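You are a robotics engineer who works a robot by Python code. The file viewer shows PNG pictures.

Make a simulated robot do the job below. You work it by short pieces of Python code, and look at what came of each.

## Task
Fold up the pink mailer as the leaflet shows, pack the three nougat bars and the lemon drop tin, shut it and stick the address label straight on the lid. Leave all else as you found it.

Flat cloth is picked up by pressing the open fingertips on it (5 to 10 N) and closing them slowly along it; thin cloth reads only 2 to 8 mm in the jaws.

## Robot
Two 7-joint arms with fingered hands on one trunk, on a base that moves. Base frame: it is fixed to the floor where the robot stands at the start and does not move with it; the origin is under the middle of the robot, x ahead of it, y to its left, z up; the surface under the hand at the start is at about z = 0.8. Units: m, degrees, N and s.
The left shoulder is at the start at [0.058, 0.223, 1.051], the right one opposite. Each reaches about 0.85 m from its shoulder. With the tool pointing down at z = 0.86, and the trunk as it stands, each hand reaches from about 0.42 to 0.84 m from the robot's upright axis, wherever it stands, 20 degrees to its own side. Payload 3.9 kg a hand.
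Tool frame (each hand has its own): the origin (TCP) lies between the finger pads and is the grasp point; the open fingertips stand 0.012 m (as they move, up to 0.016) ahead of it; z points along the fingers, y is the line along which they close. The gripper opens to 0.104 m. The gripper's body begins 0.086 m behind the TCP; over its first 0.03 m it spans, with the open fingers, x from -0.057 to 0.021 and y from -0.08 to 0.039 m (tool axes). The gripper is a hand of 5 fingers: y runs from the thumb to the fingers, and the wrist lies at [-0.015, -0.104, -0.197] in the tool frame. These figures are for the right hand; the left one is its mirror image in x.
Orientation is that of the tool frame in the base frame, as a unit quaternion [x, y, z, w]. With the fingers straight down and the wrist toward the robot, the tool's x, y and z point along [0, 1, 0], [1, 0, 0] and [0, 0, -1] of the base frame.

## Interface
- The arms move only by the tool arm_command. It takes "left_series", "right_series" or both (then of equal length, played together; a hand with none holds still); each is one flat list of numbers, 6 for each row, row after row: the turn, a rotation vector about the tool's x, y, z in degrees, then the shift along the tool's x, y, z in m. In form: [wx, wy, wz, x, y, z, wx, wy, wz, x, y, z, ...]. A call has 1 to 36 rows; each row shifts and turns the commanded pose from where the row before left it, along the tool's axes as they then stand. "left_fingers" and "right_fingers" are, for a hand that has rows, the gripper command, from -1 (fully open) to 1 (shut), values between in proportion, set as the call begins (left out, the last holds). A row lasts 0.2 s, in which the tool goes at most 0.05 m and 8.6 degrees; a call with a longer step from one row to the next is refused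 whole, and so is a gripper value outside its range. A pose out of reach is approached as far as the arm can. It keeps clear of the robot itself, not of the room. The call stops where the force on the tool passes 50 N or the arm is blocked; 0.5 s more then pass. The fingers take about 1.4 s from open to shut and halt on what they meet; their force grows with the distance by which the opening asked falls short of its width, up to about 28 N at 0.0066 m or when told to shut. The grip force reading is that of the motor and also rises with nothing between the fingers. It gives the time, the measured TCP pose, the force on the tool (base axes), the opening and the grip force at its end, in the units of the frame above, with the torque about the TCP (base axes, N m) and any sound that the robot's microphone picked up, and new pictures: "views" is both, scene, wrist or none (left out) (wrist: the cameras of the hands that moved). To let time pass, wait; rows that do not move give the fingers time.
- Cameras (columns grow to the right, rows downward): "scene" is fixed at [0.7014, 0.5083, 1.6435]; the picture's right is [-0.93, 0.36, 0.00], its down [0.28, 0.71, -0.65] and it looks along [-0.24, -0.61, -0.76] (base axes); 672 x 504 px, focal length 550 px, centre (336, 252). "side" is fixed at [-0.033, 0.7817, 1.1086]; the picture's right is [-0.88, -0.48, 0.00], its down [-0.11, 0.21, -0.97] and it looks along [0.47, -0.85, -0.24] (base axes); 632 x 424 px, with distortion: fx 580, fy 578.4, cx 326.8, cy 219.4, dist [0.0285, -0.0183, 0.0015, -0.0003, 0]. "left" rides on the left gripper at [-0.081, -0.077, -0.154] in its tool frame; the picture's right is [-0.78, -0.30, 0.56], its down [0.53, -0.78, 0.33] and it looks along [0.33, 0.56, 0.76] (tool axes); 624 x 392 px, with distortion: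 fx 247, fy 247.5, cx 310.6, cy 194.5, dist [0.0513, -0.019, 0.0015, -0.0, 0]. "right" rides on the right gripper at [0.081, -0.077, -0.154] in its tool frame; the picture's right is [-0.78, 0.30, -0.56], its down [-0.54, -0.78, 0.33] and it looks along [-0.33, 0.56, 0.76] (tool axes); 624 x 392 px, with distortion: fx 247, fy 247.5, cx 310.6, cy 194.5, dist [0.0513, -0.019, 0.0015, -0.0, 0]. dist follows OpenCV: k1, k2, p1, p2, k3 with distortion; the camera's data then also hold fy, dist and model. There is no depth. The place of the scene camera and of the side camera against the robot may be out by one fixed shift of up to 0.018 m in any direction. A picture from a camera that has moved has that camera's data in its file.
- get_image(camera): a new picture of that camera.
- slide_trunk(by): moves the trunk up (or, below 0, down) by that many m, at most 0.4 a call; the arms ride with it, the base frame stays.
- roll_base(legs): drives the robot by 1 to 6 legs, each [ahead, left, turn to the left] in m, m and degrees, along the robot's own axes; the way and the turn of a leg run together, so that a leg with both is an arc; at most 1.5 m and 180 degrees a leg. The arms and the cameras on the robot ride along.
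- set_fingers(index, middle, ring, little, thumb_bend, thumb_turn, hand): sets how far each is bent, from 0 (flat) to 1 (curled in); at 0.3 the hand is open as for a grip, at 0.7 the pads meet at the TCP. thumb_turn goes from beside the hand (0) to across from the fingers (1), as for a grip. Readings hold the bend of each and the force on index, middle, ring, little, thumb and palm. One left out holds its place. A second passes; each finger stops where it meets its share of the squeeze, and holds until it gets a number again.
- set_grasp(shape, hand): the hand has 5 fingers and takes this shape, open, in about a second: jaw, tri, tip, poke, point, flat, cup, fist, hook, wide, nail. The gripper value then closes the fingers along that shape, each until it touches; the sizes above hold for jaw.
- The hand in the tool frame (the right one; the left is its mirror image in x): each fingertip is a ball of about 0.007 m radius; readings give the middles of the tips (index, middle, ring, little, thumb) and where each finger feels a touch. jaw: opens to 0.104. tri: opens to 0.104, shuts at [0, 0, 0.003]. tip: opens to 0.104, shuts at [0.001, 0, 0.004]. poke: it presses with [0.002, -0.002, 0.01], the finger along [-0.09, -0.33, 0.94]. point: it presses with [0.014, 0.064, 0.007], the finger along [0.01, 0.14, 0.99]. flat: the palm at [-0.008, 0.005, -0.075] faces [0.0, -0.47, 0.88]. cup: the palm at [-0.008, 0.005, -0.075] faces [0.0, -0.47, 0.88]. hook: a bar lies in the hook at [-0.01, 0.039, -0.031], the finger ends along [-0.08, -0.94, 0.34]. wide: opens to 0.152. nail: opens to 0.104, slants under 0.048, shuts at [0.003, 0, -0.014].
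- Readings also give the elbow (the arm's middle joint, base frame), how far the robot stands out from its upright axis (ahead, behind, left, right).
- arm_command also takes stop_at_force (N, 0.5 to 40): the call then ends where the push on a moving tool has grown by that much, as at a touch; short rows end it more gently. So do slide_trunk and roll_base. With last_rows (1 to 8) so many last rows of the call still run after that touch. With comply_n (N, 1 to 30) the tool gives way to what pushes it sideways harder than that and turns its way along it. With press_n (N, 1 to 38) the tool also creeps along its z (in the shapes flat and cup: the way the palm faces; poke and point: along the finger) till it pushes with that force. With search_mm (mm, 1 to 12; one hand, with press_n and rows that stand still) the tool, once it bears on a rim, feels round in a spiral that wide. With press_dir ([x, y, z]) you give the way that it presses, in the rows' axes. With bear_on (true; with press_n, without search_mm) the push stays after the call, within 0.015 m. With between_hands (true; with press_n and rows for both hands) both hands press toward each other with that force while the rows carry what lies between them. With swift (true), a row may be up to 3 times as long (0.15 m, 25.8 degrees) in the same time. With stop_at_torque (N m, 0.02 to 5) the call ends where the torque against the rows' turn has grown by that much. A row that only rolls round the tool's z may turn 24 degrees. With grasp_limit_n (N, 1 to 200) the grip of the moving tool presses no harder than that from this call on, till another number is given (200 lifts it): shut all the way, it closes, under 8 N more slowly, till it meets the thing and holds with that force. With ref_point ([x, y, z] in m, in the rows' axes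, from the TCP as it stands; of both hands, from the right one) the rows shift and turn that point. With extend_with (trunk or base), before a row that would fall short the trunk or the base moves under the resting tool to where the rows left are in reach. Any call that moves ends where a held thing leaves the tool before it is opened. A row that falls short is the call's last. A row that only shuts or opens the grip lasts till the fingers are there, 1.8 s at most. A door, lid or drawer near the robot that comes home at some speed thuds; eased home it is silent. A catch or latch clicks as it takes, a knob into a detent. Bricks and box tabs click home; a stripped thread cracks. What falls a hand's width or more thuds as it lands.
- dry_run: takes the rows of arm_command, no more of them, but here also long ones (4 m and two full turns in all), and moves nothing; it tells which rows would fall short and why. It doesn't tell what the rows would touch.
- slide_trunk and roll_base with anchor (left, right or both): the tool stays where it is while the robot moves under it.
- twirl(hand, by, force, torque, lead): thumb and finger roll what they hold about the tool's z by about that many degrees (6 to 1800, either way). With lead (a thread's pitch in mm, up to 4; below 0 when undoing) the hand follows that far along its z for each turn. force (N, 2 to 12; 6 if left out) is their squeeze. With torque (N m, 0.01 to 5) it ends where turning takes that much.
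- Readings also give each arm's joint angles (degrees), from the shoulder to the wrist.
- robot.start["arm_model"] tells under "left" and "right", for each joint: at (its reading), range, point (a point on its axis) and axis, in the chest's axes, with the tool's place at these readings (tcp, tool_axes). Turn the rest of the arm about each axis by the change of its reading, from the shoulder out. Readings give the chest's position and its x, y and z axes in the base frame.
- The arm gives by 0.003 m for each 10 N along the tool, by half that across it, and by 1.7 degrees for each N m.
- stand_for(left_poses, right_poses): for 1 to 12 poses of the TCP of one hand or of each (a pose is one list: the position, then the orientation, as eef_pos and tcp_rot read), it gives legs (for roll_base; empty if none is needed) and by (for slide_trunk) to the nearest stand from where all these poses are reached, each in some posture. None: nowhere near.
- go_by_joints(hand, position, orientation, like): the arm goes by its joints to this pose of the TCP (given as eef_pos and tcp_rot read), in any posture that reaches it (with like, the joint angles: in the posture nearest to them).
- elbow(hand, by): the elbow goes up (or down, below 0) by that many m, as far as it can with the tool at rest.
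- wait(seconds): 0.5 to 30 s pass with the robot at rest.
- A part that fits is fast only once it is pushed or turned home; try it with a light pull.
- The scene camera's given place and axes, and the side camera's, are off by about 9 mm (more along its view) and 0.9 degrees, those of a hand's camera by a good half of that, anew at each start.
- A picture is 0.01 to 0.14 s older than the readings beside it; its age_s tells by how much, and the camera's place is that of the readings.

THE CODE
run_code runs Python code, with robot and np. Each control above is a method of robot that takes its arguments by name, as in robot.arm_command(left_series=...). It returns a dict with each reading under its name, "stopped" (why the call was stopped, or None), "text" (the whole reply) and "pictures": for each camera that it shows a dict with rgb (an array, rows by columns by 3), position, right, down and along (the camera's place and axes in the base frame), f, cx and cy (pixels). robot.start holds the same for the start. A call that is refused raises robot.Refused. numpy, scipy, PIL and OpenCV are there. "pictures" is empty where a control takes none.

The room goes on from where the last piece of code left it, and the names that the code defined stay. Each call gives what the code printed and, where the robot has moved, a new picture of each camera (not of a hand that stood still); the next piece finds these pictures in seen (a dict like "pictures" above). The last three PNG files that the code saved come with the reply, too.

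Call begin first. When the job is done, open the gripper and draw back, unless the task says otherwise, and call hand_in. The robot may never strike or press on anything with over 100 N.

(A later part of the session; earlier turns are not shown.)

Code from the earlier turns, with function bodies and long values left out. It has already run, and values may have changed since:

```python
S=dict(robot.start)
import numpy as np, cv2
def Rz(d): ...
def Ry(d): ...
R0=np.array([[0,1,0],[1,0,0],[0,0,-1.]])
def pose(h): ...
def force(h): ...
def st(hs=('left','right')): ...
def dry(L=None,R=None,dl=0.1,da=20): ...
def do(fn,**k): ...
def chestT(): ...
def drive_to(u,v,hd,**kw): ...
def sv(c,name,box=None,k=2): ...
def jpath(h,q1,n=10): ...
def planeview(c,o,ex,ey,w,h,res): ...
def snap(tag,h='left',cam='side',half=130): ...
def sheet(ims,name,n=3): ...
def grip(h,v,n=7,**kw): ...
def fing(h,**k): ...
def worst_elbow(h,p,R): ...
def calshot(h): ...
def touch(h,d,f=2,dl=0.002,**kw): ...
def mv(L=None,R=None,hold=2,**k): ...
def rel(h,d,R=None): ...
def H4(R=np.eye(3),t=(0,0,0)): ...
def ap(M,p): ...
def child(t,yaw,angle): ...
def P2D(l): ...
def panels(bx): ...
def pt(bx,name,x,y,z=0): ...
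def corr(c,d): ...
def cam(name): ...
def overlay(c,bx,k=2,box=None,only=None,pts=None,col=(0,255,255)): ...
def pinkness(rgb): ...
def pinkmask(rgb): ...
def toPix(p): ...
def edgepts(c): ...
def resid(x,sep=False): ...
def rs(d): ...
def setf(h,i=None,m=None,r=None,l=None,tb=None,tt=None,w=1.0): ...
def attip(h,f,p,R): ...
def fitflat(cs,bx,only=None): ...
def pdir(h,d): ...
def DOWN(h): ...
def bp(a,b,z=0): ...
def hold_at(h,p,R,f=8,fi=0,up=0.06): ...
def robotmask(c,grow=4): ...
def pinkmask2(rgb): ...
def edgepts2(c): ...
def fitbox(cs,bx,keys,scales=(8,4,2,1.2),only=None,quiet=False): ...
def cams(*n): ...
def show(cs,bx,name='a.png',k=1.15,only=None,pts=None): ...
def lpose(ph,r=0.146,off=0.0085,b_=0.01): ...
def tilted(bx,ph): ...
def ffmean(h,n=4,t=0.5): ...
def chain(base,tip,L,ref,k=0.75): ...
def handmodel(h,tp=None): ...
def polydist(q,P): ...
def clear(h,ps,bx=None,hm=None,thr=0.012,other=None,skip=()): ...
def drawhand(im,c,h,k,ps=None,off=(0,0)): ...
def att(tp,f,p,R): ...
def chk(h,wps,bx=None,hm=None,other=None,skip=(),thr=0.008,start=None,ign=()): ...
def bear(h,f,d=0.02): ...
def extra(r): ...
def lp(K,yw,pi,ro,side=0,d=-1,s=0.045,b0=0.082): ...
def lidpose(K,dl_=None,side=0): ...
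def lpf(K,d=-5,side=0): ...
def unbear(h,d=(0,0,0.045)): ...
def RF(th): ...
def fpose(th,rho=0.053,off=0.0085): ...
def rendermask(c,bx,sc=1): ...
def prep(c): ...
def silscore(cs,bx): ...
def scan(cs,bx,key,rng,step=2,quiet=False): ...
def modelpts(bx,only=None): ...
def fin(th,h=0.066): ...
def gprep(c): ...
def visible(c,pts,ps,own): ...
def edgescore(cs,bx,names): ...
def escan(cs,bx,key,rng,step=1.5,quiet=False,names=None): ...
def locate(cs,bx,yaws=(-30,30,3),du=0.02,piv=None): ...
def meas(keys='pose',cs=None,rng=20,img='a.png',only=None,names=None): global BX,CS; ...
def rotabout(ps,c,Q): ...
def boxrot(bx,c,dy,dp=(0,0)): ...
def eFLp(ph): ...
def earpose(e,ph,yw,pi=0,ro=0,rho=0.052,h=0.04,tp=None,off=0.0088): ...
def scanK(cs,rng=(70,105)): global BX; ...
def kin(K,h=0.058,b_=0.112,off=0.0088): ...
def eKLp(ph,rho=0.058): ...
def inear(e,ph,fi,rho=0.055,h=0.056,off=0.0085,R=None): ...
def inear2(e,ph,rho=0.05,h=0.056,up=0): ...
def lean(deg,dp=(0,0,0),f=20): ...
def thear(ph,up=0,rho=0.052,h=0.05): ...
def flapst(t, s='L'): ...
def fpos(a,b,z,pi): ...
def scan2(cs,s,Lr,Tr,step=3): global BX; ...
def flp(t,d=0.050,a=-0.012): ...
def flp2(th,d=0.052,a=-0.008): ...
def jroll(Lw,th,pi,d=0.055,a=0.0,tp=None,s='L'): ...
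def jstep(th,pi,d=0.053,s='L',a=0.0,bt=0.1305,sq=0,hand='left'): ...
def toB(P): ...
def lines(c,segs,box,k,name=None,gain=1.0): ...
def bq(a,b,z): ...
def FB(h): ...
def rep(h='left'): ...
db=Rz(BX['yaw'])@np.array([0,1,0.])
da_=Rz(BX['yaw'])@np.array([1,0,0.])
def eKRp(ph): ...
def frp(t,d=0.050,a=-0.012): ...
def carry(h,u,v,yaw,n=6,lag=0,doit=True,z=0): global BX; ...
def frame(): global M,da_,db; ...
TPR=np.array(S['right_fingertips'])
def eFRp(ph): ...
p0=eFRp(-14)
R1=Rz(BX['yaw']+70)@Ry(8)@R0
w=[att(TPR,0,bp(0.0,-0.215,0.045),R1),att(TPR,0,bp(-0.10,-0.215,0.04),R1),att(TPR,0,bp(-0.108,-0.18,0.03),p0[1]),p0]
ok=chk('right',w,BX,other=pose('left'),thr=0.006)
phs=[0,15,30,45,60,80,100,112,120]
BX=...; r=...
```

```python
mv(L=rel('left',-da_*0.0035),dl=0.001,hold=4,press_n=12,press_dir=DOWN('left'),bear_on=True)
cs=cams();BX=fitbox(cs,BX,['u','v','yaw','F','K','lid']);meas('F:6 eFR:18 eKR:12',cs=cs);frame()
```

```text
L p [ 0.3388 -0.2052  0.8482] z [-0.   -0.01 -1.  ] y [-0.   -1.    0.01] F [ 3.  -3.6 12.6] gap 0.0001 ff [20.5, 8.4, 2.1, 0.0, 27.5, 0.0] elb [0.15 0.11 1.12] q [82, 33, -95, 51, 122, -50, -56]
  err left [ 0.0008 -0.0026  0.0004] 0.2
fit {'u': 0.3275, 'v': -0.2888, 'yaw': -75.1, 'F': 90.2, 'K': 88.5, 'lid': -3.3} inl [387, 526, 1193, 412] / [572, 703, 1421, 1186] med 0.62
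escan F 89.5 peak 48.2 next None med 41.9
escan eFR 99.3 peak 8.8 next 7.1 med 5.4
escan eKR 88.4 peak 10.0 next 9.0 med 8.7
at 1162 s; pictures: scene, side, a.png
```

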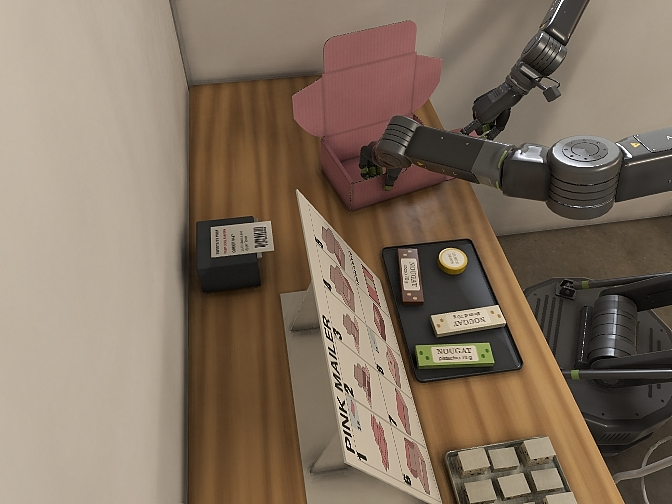

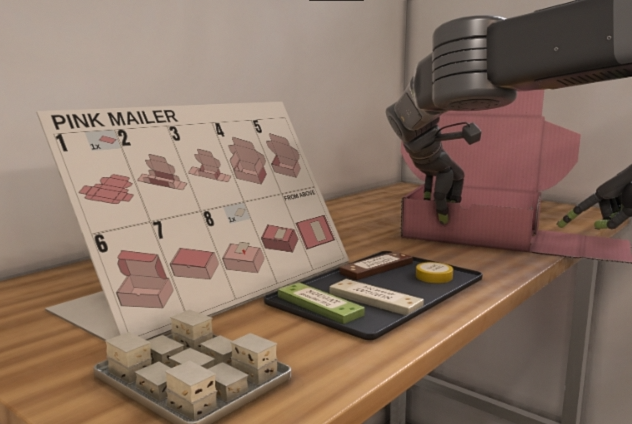

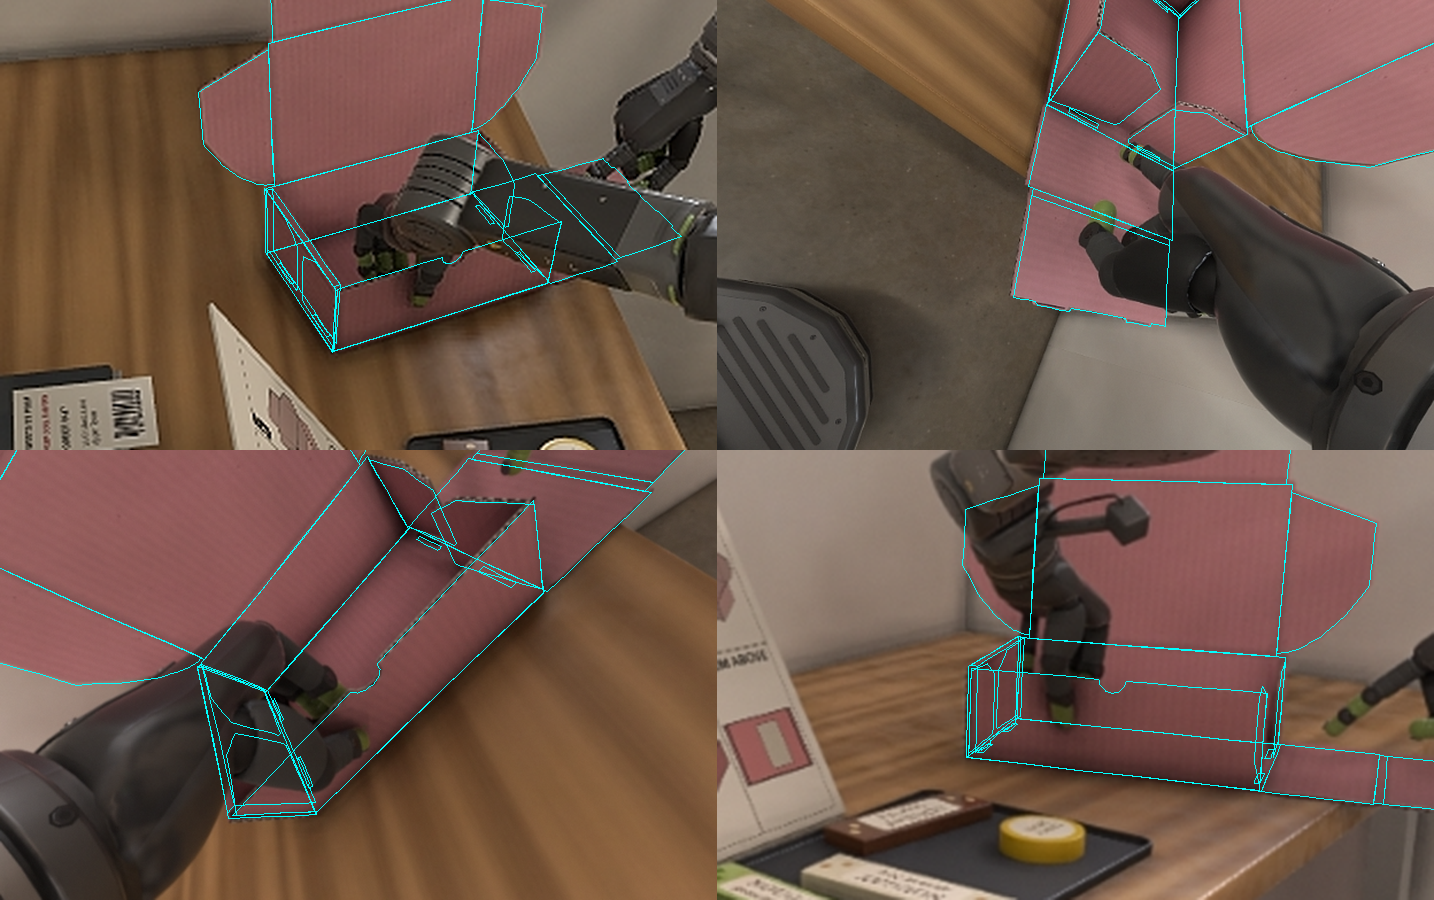

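```python
mv(L=rel('left',da_*0.0025-db*0.001),dl=0.001,hold=4,press_n=12,press_dir=DOWN('left'),bear_on=True)
mv(R=rel('right',[0,0,0.075]),quiet=True)
do('set_grasp',shape='poke',hand='right');do('wait',seconds=1)
TPK=np.array(S['right_fingertips']);print(TPK[0])
BX.update(u=0.3265,F=90,eKR=90)
RE=Rz(BX['yaw']+85)@Ry(8)@R0
def hk(ph,up=0): 
    p,R=att(TPK,0,pt(dict(BX,eFR=ph),'eFR',0.05,-0.06,0.0083),RE);return (p+[0,0,up],R)
w=[hk(114,0.045),hk(114)]
ok=chk('right',w,BX,other=pose('left'),thr=0.006)
if ok:
    mv(R=w,dl=0.015,quiet=True)
    mv(R=[hk(p) for p in(100,92,85)],dl=0.003,hold=3,stop_at_force=4)
    BX['eFR']=85;meas('eFR:16',img=None)
    mv(R=[hk(104),hk(104,0.045)],dl=0.008,hold=2,quiet=True)
    BX['eFR']=91;meas('eFR:16 eKR:12')
```

```text
L p [ 0.3397 -0.2065  0.848 ] z [-0.   -0.01 -1.  ] y [-0.   -1.    0.01] F [ 3.2  0.4 11.8] gap 0.0001 ff [19.5, 7.7, 1.8, 0.1, 28.8, 0.0] elb [0.15 0.11 1.12] q [82, 33, -95, 51, 122, -50, -56]
[0.0026 0.0004 0.0031]
chk right ok
R p [ 0.2113 -0.2943  0.8648] z [-0.14 -0.03 -0.99] y [ 0.98  0.17 -0.14] F [-0.2 -0.2  0.1] gap 0.0 ff [0.0, 0.0, 0.1, 0.0, 0.0, 0.0] elb [-0.13 -0.44  1.16] q [90, 5, -108, 65, 83, -46, 25]
  err right [0.002  0.0005 0.0002] 0.4
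escan eFR 88.0 peak 8.4 next 6.0 med 5.2
escan eFR 88.1 peak 9.9 next 5.7 med 5.0
escan eKR 85.8 peak 7.4 next 5.9 med 5.7
at 1176 s; pictures: scene, right, side, a.png
```

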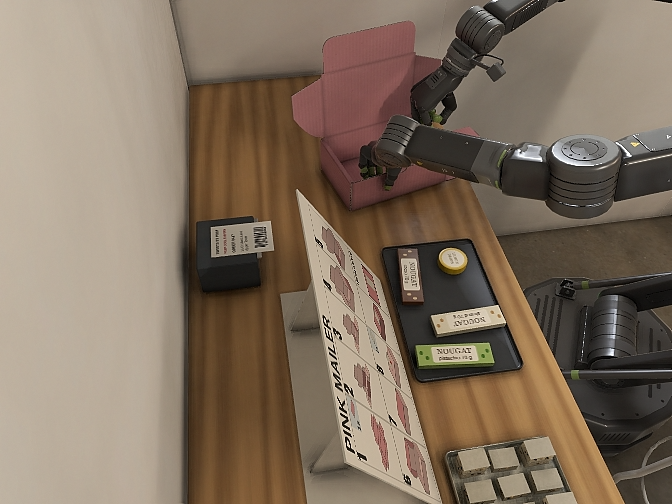

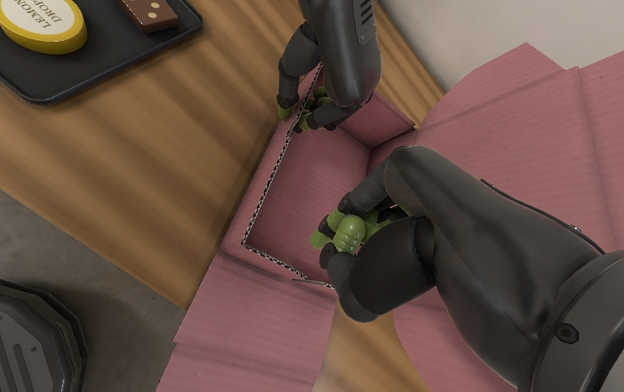

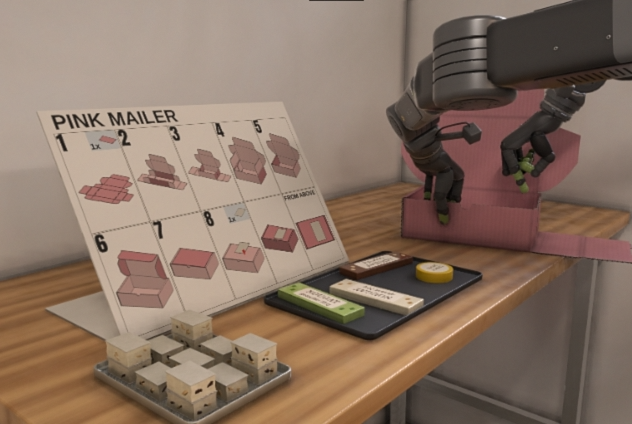

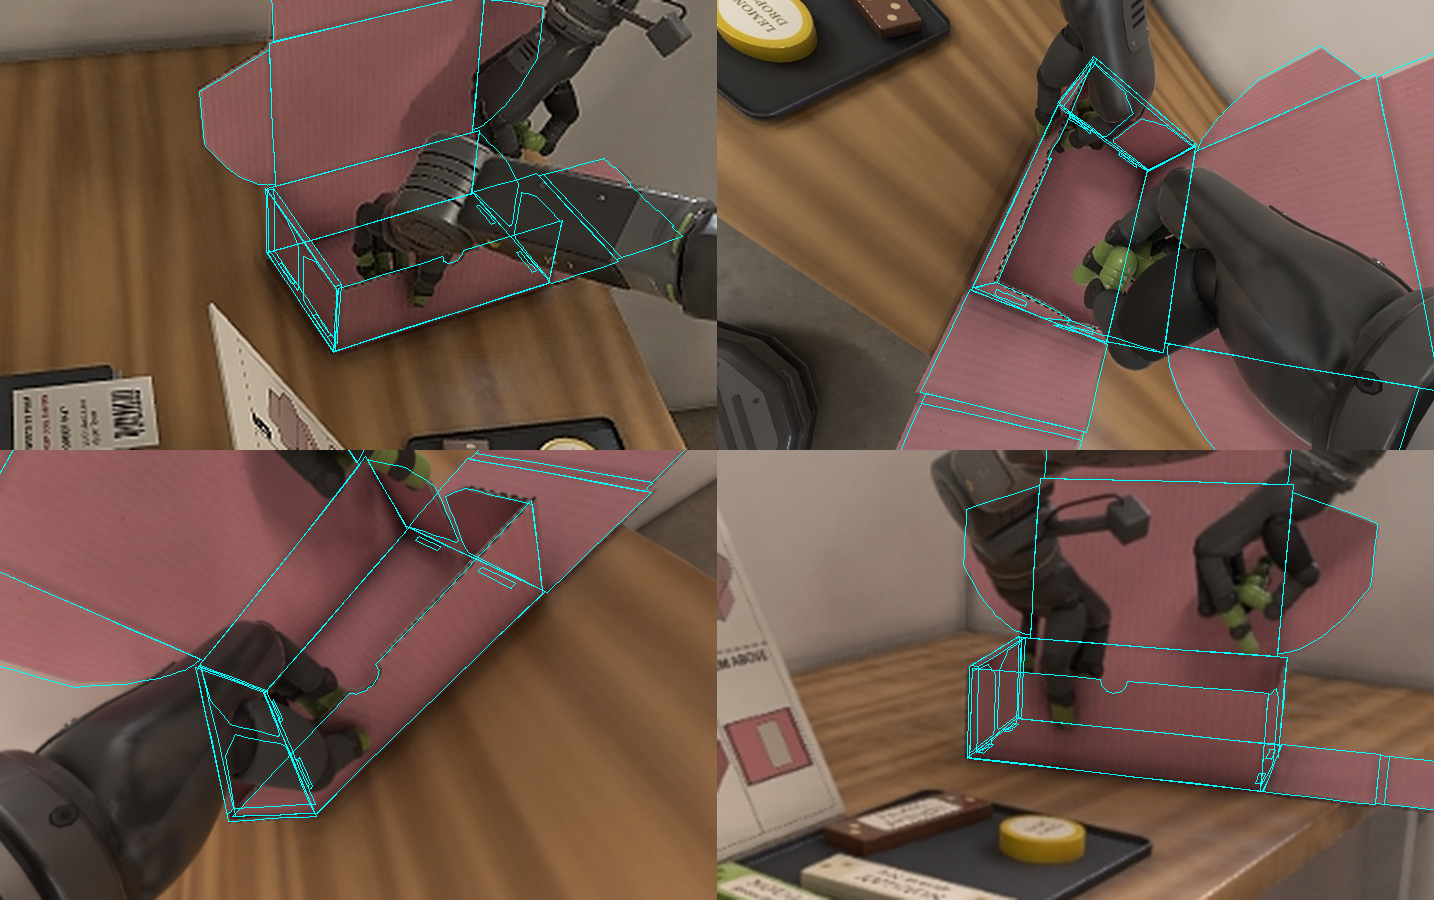

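```python
BX.update(eKR=89,eFR=89)
w=[rel('right',-db*0.14+[0,0,0.0],Rz(BX['yaw']+90)@R0)]
chk('right',w,BX,other=pose('left'));mv(R=w,quiet=True)
do('set_grasp',shape='flat',hand='right');do('wait',seconds=1)
TFR=np.array(S['right_fingertips']);print(TFR.round(4))
def fposR(a,b,z,pi):
    P=bp(a,b);P[2]=z;return att(TFR,1,P,Rz(BX['yaw']+90)@Ry(pi)@R0)
print(pt(BX,'R2',0.05,-0.012),bp(-0.012,-0.2575))
p0=fposR(-0.012,-0.2575,0.776,-23)
w=[fposR(-0.012,-0.24,0.86,-5),fposR(-0.012,-0.304,0.825,-10),fposR(-0.012,-0.306,0.776,-20),p0]
ok=chk('right',w,BX,other=pose('left'),thr=0.005)
ts=[0,8,16,25,35,45,55,65,75,85,95,108,120,135,150,162]
chk('right',[frp(t) for t in ts],[flapst(t,'R') for t in ts],other=pose('left'),start=p0,skip=('R2',))
r=dry(R=w+[frp(t) for t in ts])
if ok and 'fall short' not in r['text']:
    mv(R=w,dl=0.02)
    r=mv(R=[frp(t) for t in ts[:9]],dl=0.005,stop_at_force=7);st(['left'])
    cs=cams();scan2(cs,'R',(55,90),(0,36));meas('all',cs=cs)
```

```text
chk right ok
[[ 0.0114  0.0947 -0.021 ]
 [-0.0107  0.1062 -0.0187]
 [-0.0323  0.0983 -0.0245]
 [-0.0556  0.0747 -0.0364]
 [ 0.0404  0.0566 -0.0466]]
[ 0.07461906 -0.34361844  0.8015    ] [ 0.07461906 -0.34361844  0.8015    ]
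chk right ok
chk right ok
every row is in reach
right fingertips at the last pose, as now bent (base frame): [[0.185, -0.315, 0.909], [0.198, -0.337, 0.905], [0.193, -0.358, 0.911], [0.174, -0.383, 0.927], [0.151, -0.289, 0.941]]
R p [-0.017  -0.3566  0.717 ] z [ 0.38  0.1  -0.92] y [0.89 0.24 0.39] F [ 0.9  0.2 -0.2] gap 0.0 ff [0.0, 0.0, 0.0, 0.0, 0.1, 0.0] elb [-0.42 -0.54  1.  ] q [39, 52, -84, 106, -20, -15, 74]
R p [ 0.0734 -0.334   0.9026] z [ 0.15  0.04 -0.99] y [0.95 0.25 0.16] F [-0.2  0.3 -0.4] gap 0.0 ff [0.0, 0.7, 0.1, 0.0, 0.0, 0.0] elb [-0.27 -0.57  1.18] q [95, 38, -111, 113, 46, -35, 54]
  err right [ 0.0018 -0.0007  0.0026] 0.5
L p [ 0.339  -0.2057  0.8468] z [-0.01 -0.01 -1.  ] y [-0.01 -1.    0.01] F [ 1.4  0.5 12.3] gap 0.0001 ff [17.9, 7.6, 3.1, 0.0, 28.3, 0.0] elb [0.15 0.11 1.12] q [82, 33, -95, 51, 122, -50, -56]
R wall,roll [23.5 88.   0. ]
fit {'u': 0.3248, 'v': -0.2895, 'yaw': -75.3} inl [403, 637, 1268, 331] / [582, 675, 1553, 1097] med 0.62
at 1196 s; pictures: scene, right, side, a.png
```

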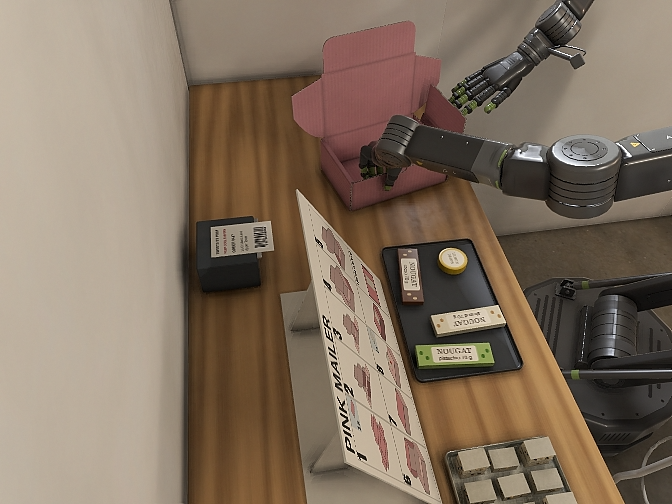

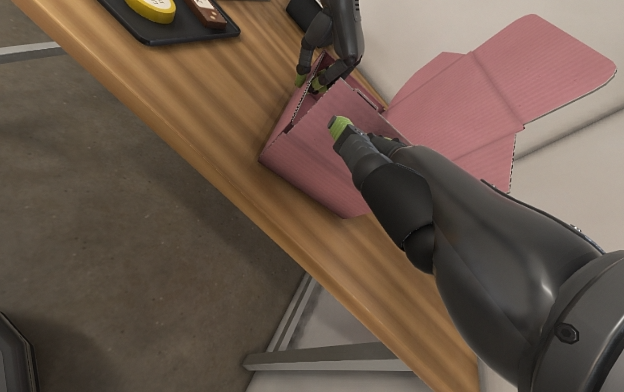

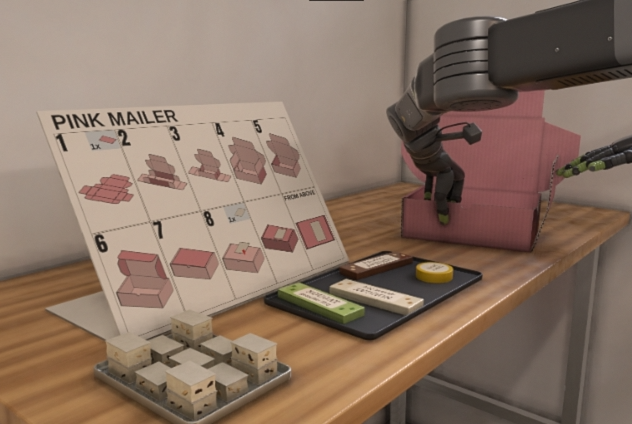

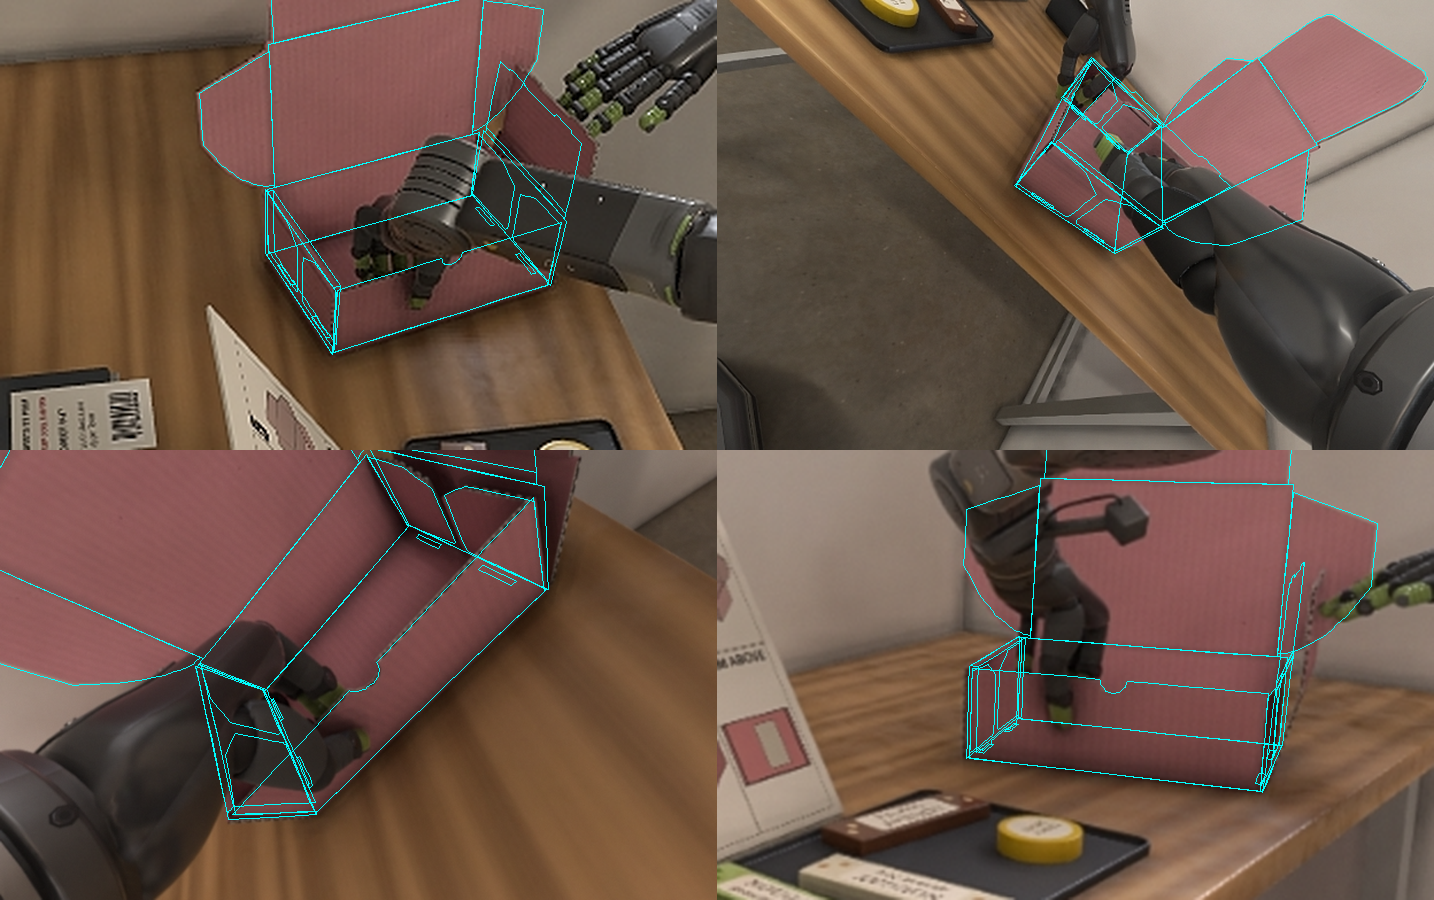

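```python
BX.update(R=75,R1=4,R2=4,u=0.3255)
def frp2(th,d=0.052,a=-0.008):
    b_=dict(BX,R=91,R1=th/2,R2=th/2);pi=np.interp(th,[80,115],[11,24])
    return att(TFR,1,pt(b_,'R2',d,a,-0.0085),Rz(BX['yaw']+90)@Ry(pi)@R0),b_
ths=[88,98,108,116]
W=[frp(t) for t in ts[9:]]+[frp2(t)[0] for t in ths]
chk('right',W,[flapst(t,'R') for t in ts[9:]]+[frp2(t)[1] for t in ths],other=pose('left'),skip=('R2',))
r=mv(R=W,dl=0.004,stop_at_force=8);st(['left'])
cs=cams();scan2(cs,'R',(80,98),(70,125));show(cs,BX,'a.png')
```

```text
chk right ok
R p [ 0.1589 -0.3132  0.8942] z [-0.39 -0.1  -0.91] y [ 0.88  0.23 -0.41] F [0.7 1.  0.9] gap 0.0 ff [0.0, 1.8, 0.0, 0.0, 0.1, 0.1] elb [-0.13 -0.44  1.2 ] q [98, 4, -112, 64, 102, -61, 12]
L p [ 0.3399 -0.2067  0.8472] z [-0.01 -0.01 -1.  ] y [-0.01 -1.    0.01] F [ 3.1 -0.7 11.6] gap 0.0001 ff [19.8, 5.4, 3.5, 0.0, 28.0, 0.0] elb [0.15 0.11 1.12] q [82, 33, -95, 51, 121, -50, -56]
R wall,roll [ 20.6  89.  109. ]
at 1203 s; pictures: scene, right, side, a.png
```

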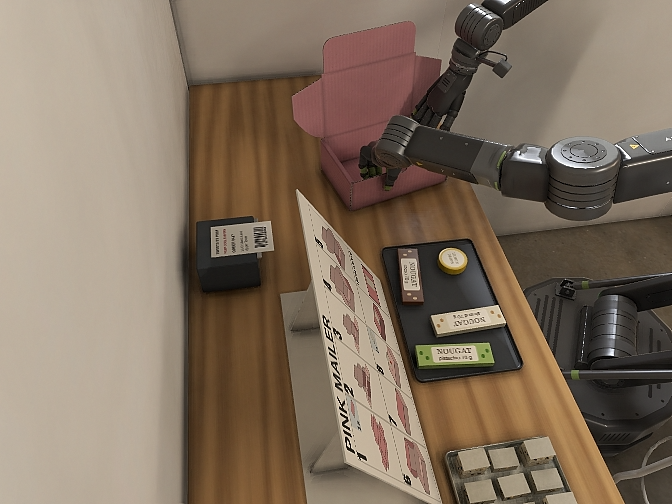

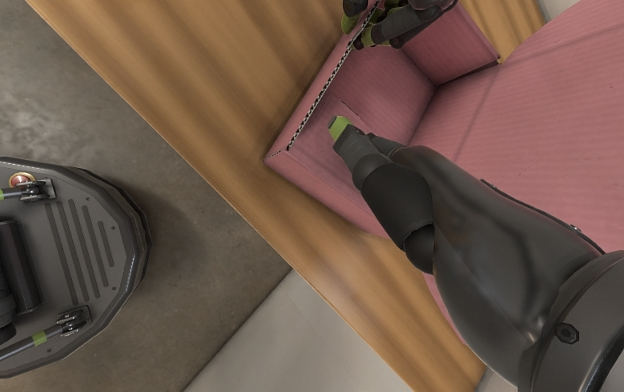

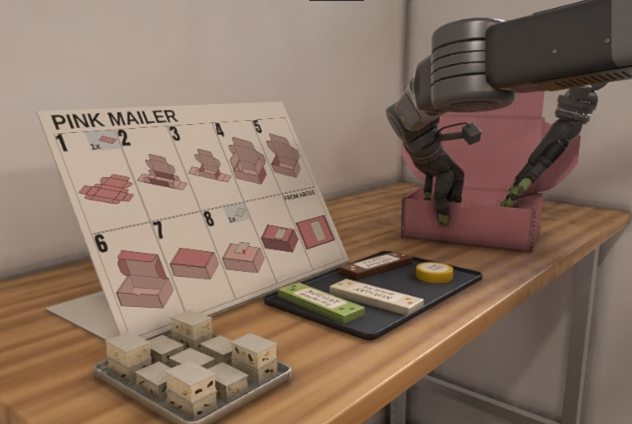

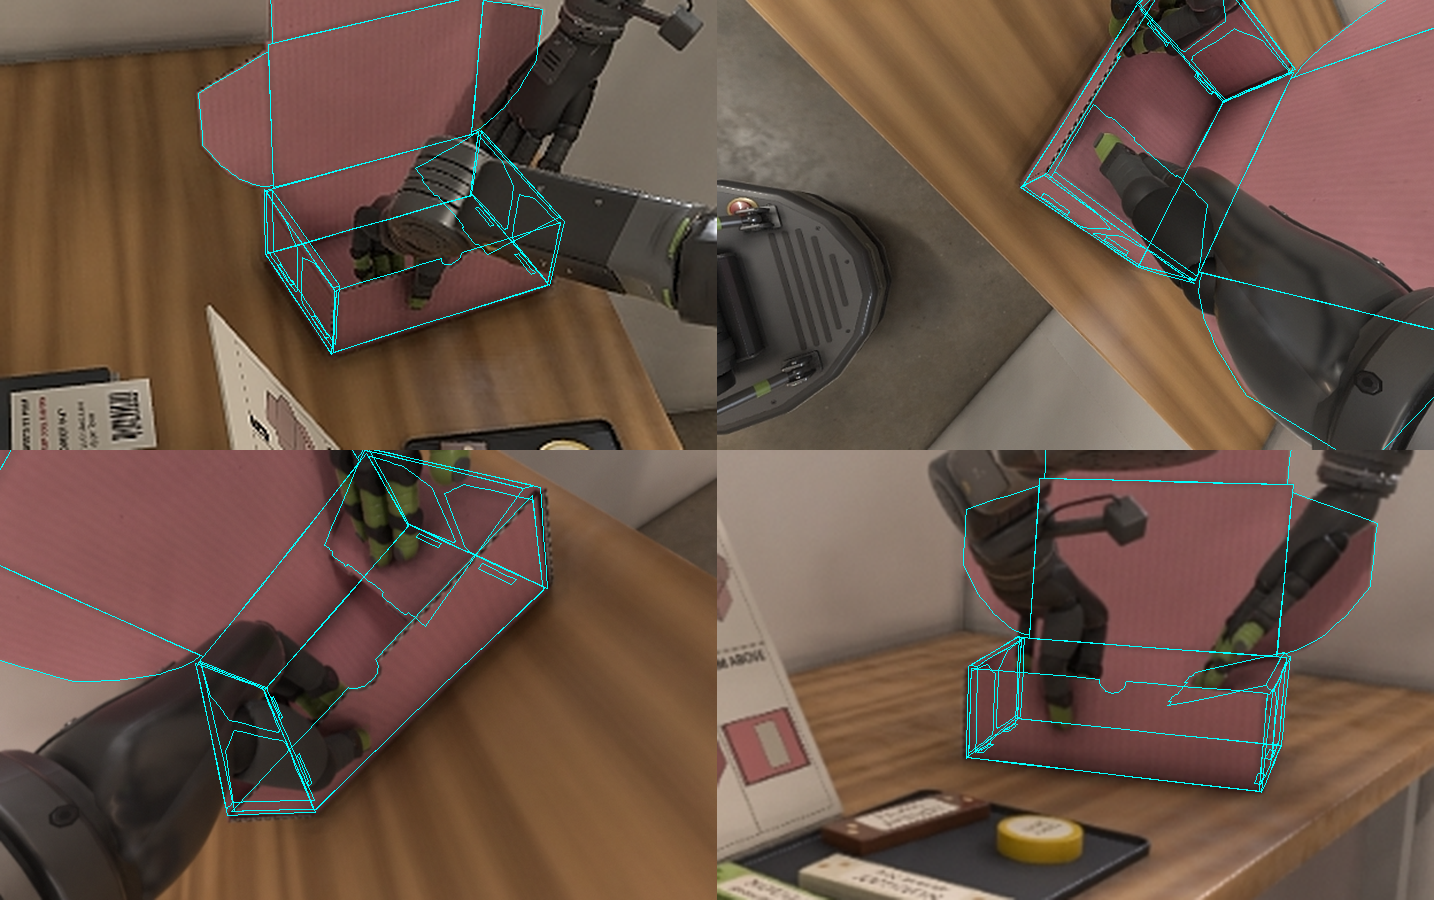

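```python
do('wait',seconds=5)
w=[frp2(90)[0],frp2(70)[0],frp(135),frp(115)];w.append((w[-1][0]-db*0.04+[0,0,0.03],w[-1][1]))
mv(R=w,dl=0.01,hold=2,quiet=True)
do('set_grasp',shape='jaw',hand='right');grip('right',-0.08,8)
TJR=np.array(S['right_fingertips'])
cs=cams();scan2(cs,'R',(58,85),(60,100));BX=fitbox(cs,BX,['u','v','yaw','K','lid']);frame();show(cs,BX,'b.png')
seq=[(BX['R'],2*BX['R1'],-18),(80,84,-20),(89,90,-22),(89,102,-21),(89,112,-18),(90,122,-14)]
W=[jroll(*x,d=0.053,a=0.016,tp=TJR,s='R') for x in seq]
p0=(W[0][0][0]+[0,0,0.02],W[0][0][1])
ok=chk('right',[p0],BX,other=pose('left'))
chk('right',[w for w,b_ in W],[b_ for w,b_ in W],other=pose('left'),start=p0,ign=('indexD','middleD','ringD','thumbD'),thr=0.006)
print(toB(W[-1][0][0]+TJR@W[-1][0][1].T).round(3))
if ok:
    mv(R=p0,dl=0.015,quiet=True)
    mv(R=[w for w,b_ in W],dl=0.004,stop_at_force=10);rep('right')
    cs=cams();scan2(cs,'R',(77,98),(95,135));show(cs,BX)
```

```text
R wall,roll [19.8 67.  81. ]
fit {'u': 0.3247, 'v': -0.2891, 'yaw': -75.1, 'K': 89.1, 'lid': -3.9} inl [385, 583, 1209, 342] / [566, 591, 1504, 1167] med 0.49
chk right ok
chk right ok
[[-0.001 -0.065  0.063]
 [ 0.016 -0.065  0.063]
 [ 0.033 -0.066  0.067]
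 [ 0.048 -0.067  0.079]
 [ 0.005 -0.135  0.048]]
R p [ 0.2295 -0.3179  0.8589] z [ 0.23  0.06 -0.97] y [0.94 0.25 0.24] F [ 0.1 -0.1  0.8] gap 0.057 ff [0.4, 1.1, 0.0, 0.0, 0.1, 0.0] elb [-0.16 -0.49  1.16] q [91, 14, -117, 74, 58, -17, 46]
  err right [ 0.0008  0.0023 -0.001 ] 0.3
gap 0.057 ff [0.4, 1.1, 0.0, 0.0, 0.1, 0.0] Fbox [0.1 0.1 0.8] tipsB [[-0.0032, -0.0637, 0.0616], [0.0138, -0.0639, 0.0618], [0.0034, -0.1338, 0.0467]] touch [[0.0066, 0.0306, 0.0094], [-0.011, 0.0346, 0.0108], None, None, None]
R wall,roll [23.9 89.  98. ]
at 1225 s; pictures: scene, right, side, b.png, a.png
```

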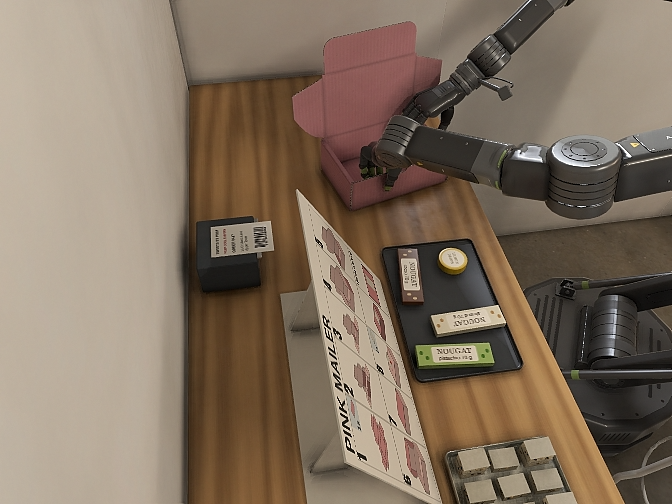

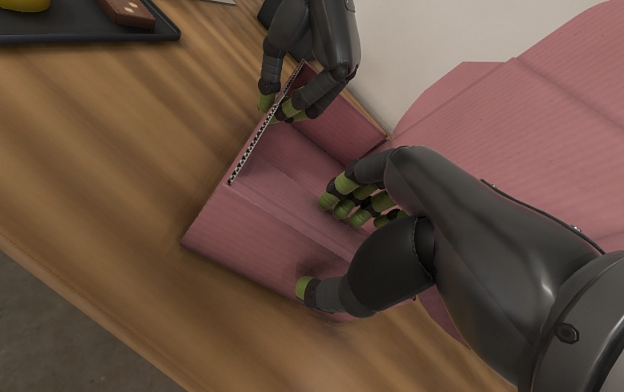

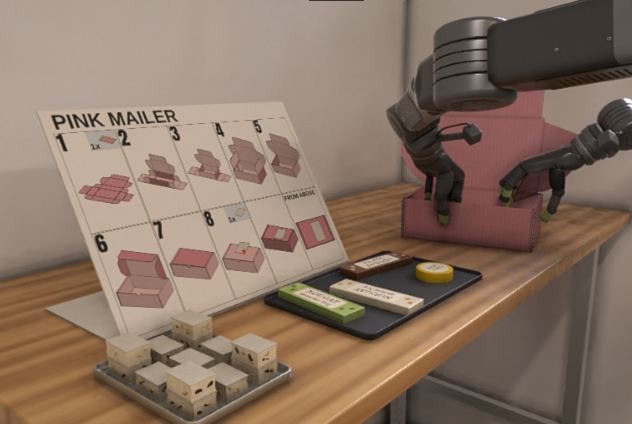

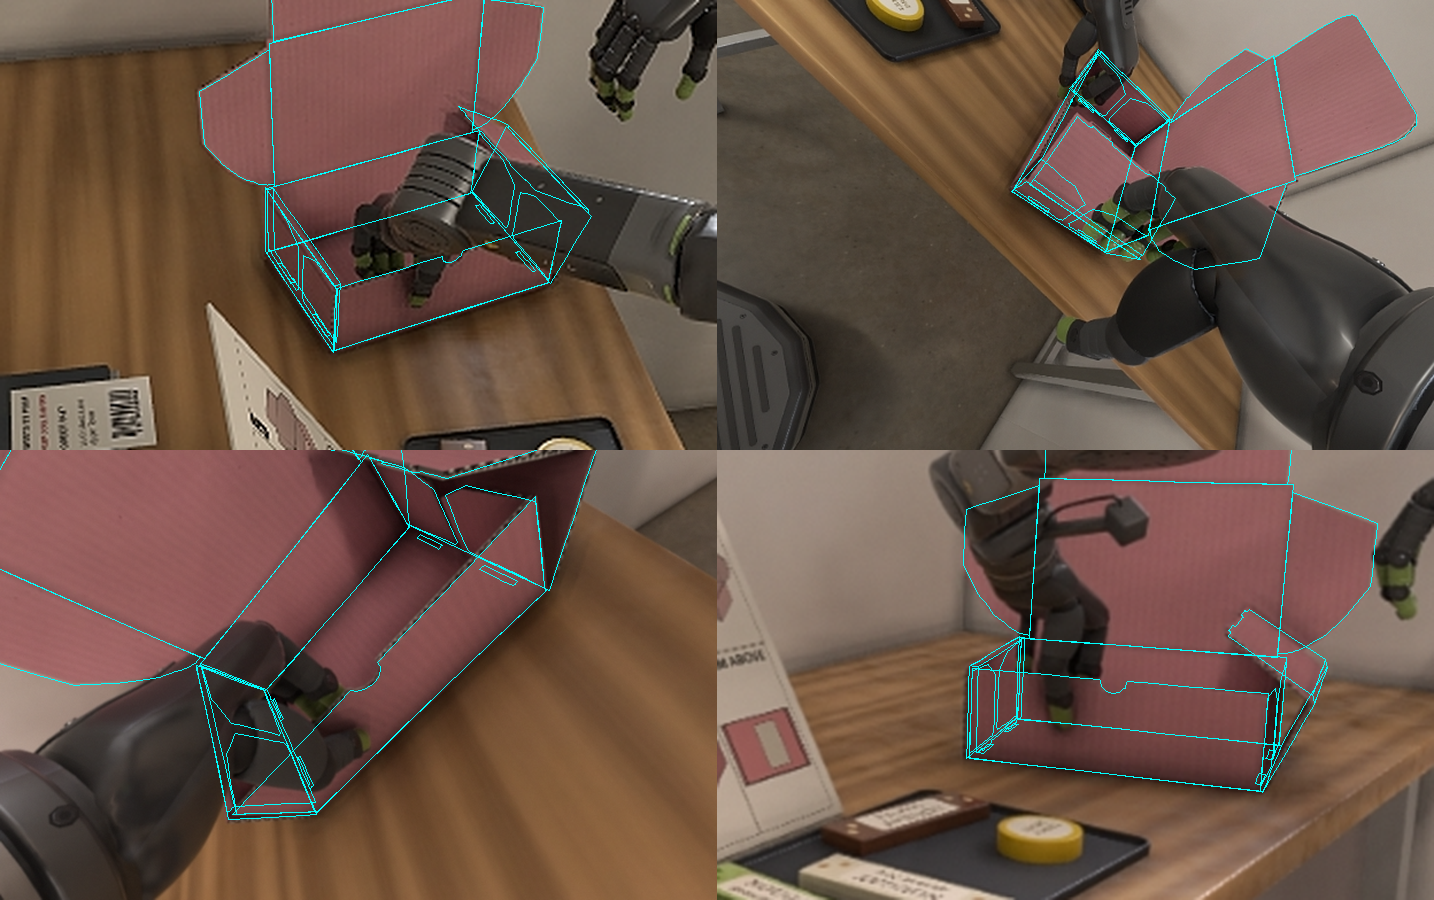

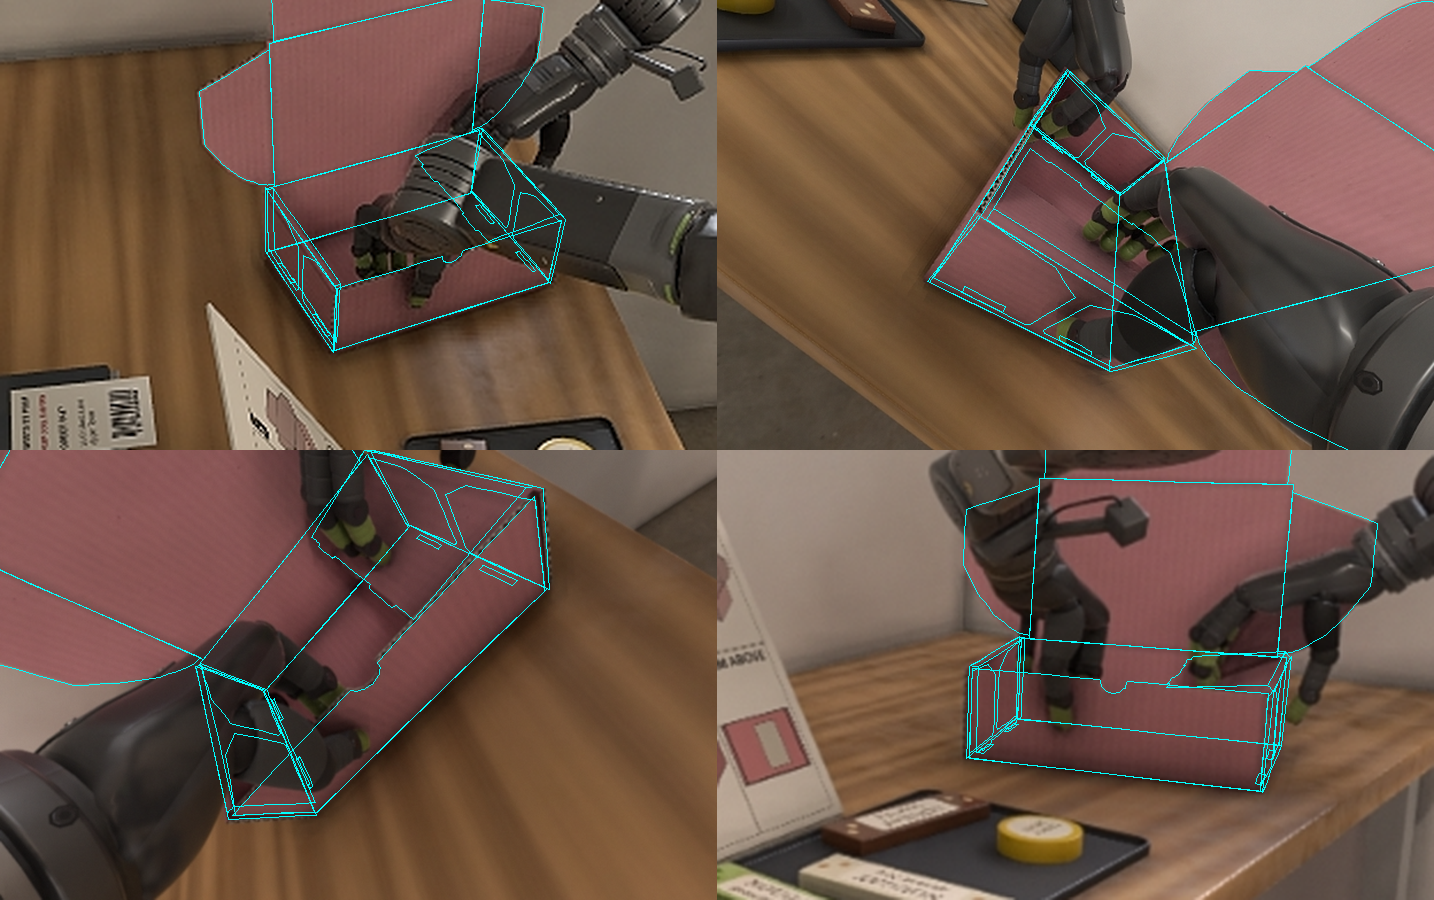

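```python
for th,pi,sq in((132,-10,0),(142,-6,0),(152,-3,0),(161,0,0),(168,0,0),(175,0,0),(180,0,0.002)):
    w,v,b_=jstep(th,pi,s='R',a=0.016,bt=0.1315,sq=sq,hand='right')
    w=(w[0]-db*np.interp(th,[140,175],[0,0.002]),w[1])
    r=mv(R=w,dl=0.003,rf=v,hold=3,grasp_limit_n=12,quiet=True)
    print(th,round(v,2),'gap',S['right_finger_gap'],'ff',S['right_finger forces'],'F',FB('right'),'L',FB('left'))
    if r['stopped'] or np.linalg.norm(force('right'))>10: break
r=grip('right',1,5,grasp_limit_n=12);extra(r);rep('right')
BX.update(R=90,R1=90,R2=90)
cs=cams();BX=fitbox(cs,BX,['u','v','yaw','R']);frame();show(cs,BX,only=['base','R','R1'])
```

```text
132 0.08 gap 0.0443 ff [0.8, 0.8, 0.3, 0.1, 2.5, 0.0] F [-0.5 -2.   2.5] L [ 0.9  1.  11.7]
142 0.2 gap 0.0395 ff [1.9, 0.2, 0.1, 0.0, 1.3, 0.0] F [-0.2 -0.2  2.5] L [ 1.7  1.2 11.9]
152 0.33 gap 0.0348 ff [1.3, 0.3, 0.1, 0.0, 0.2, 0.0] F [0.6 0.7 2.1] L [-0.8 -0.2 12.9]
161 0.47 gap 0.0278 ff [0.8, 0.6, 0.1, 0.0, 0.7, 0.1] F [0.5 0.3 1.8] L [-1.4 -1.3 12.9]
168 0.58 gap 0.0247 ff [6.8, 3.0, 0.1, 0.1, 7.7, 0.0] F [-2.3  1.7  6.5] L [-0.2  0.  11.4]
175 0.7 gap 0.0255 ff [9.7, 6.0, 0.2, 0.1, 6.0, 0.0] F [1.5 8.8 9.3] L [ 0.2 -0.6 12.2]
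gap 0.0256 ff [9.9, 5.7, 0.5, 0.1, 5.8, 0.0] Fbox [0.1 7.7 8.1] tipsB [[-0.0014, -0.0964, 0.0324], [0.0165, -0.0971, 0.0331], [0.0052, -0.1304, 0.0344]] touch [[0.0065, 0.0157, 0.0048], [-0.0117, 0.0153, 0.0049], [-0.0277, 0.015, 0.0017], None, [-0.0005, -0.0082, 0.0011]]
fit {'u': 0.3255, 'v': -0.2883, 'yaw': -74.9, 'R': 89.5} inl [363, 624, 1017, 322] / [544, 742, 1307, 1150] med 0.5
at 1235 s; pictures: scene, right, side, a.png
```

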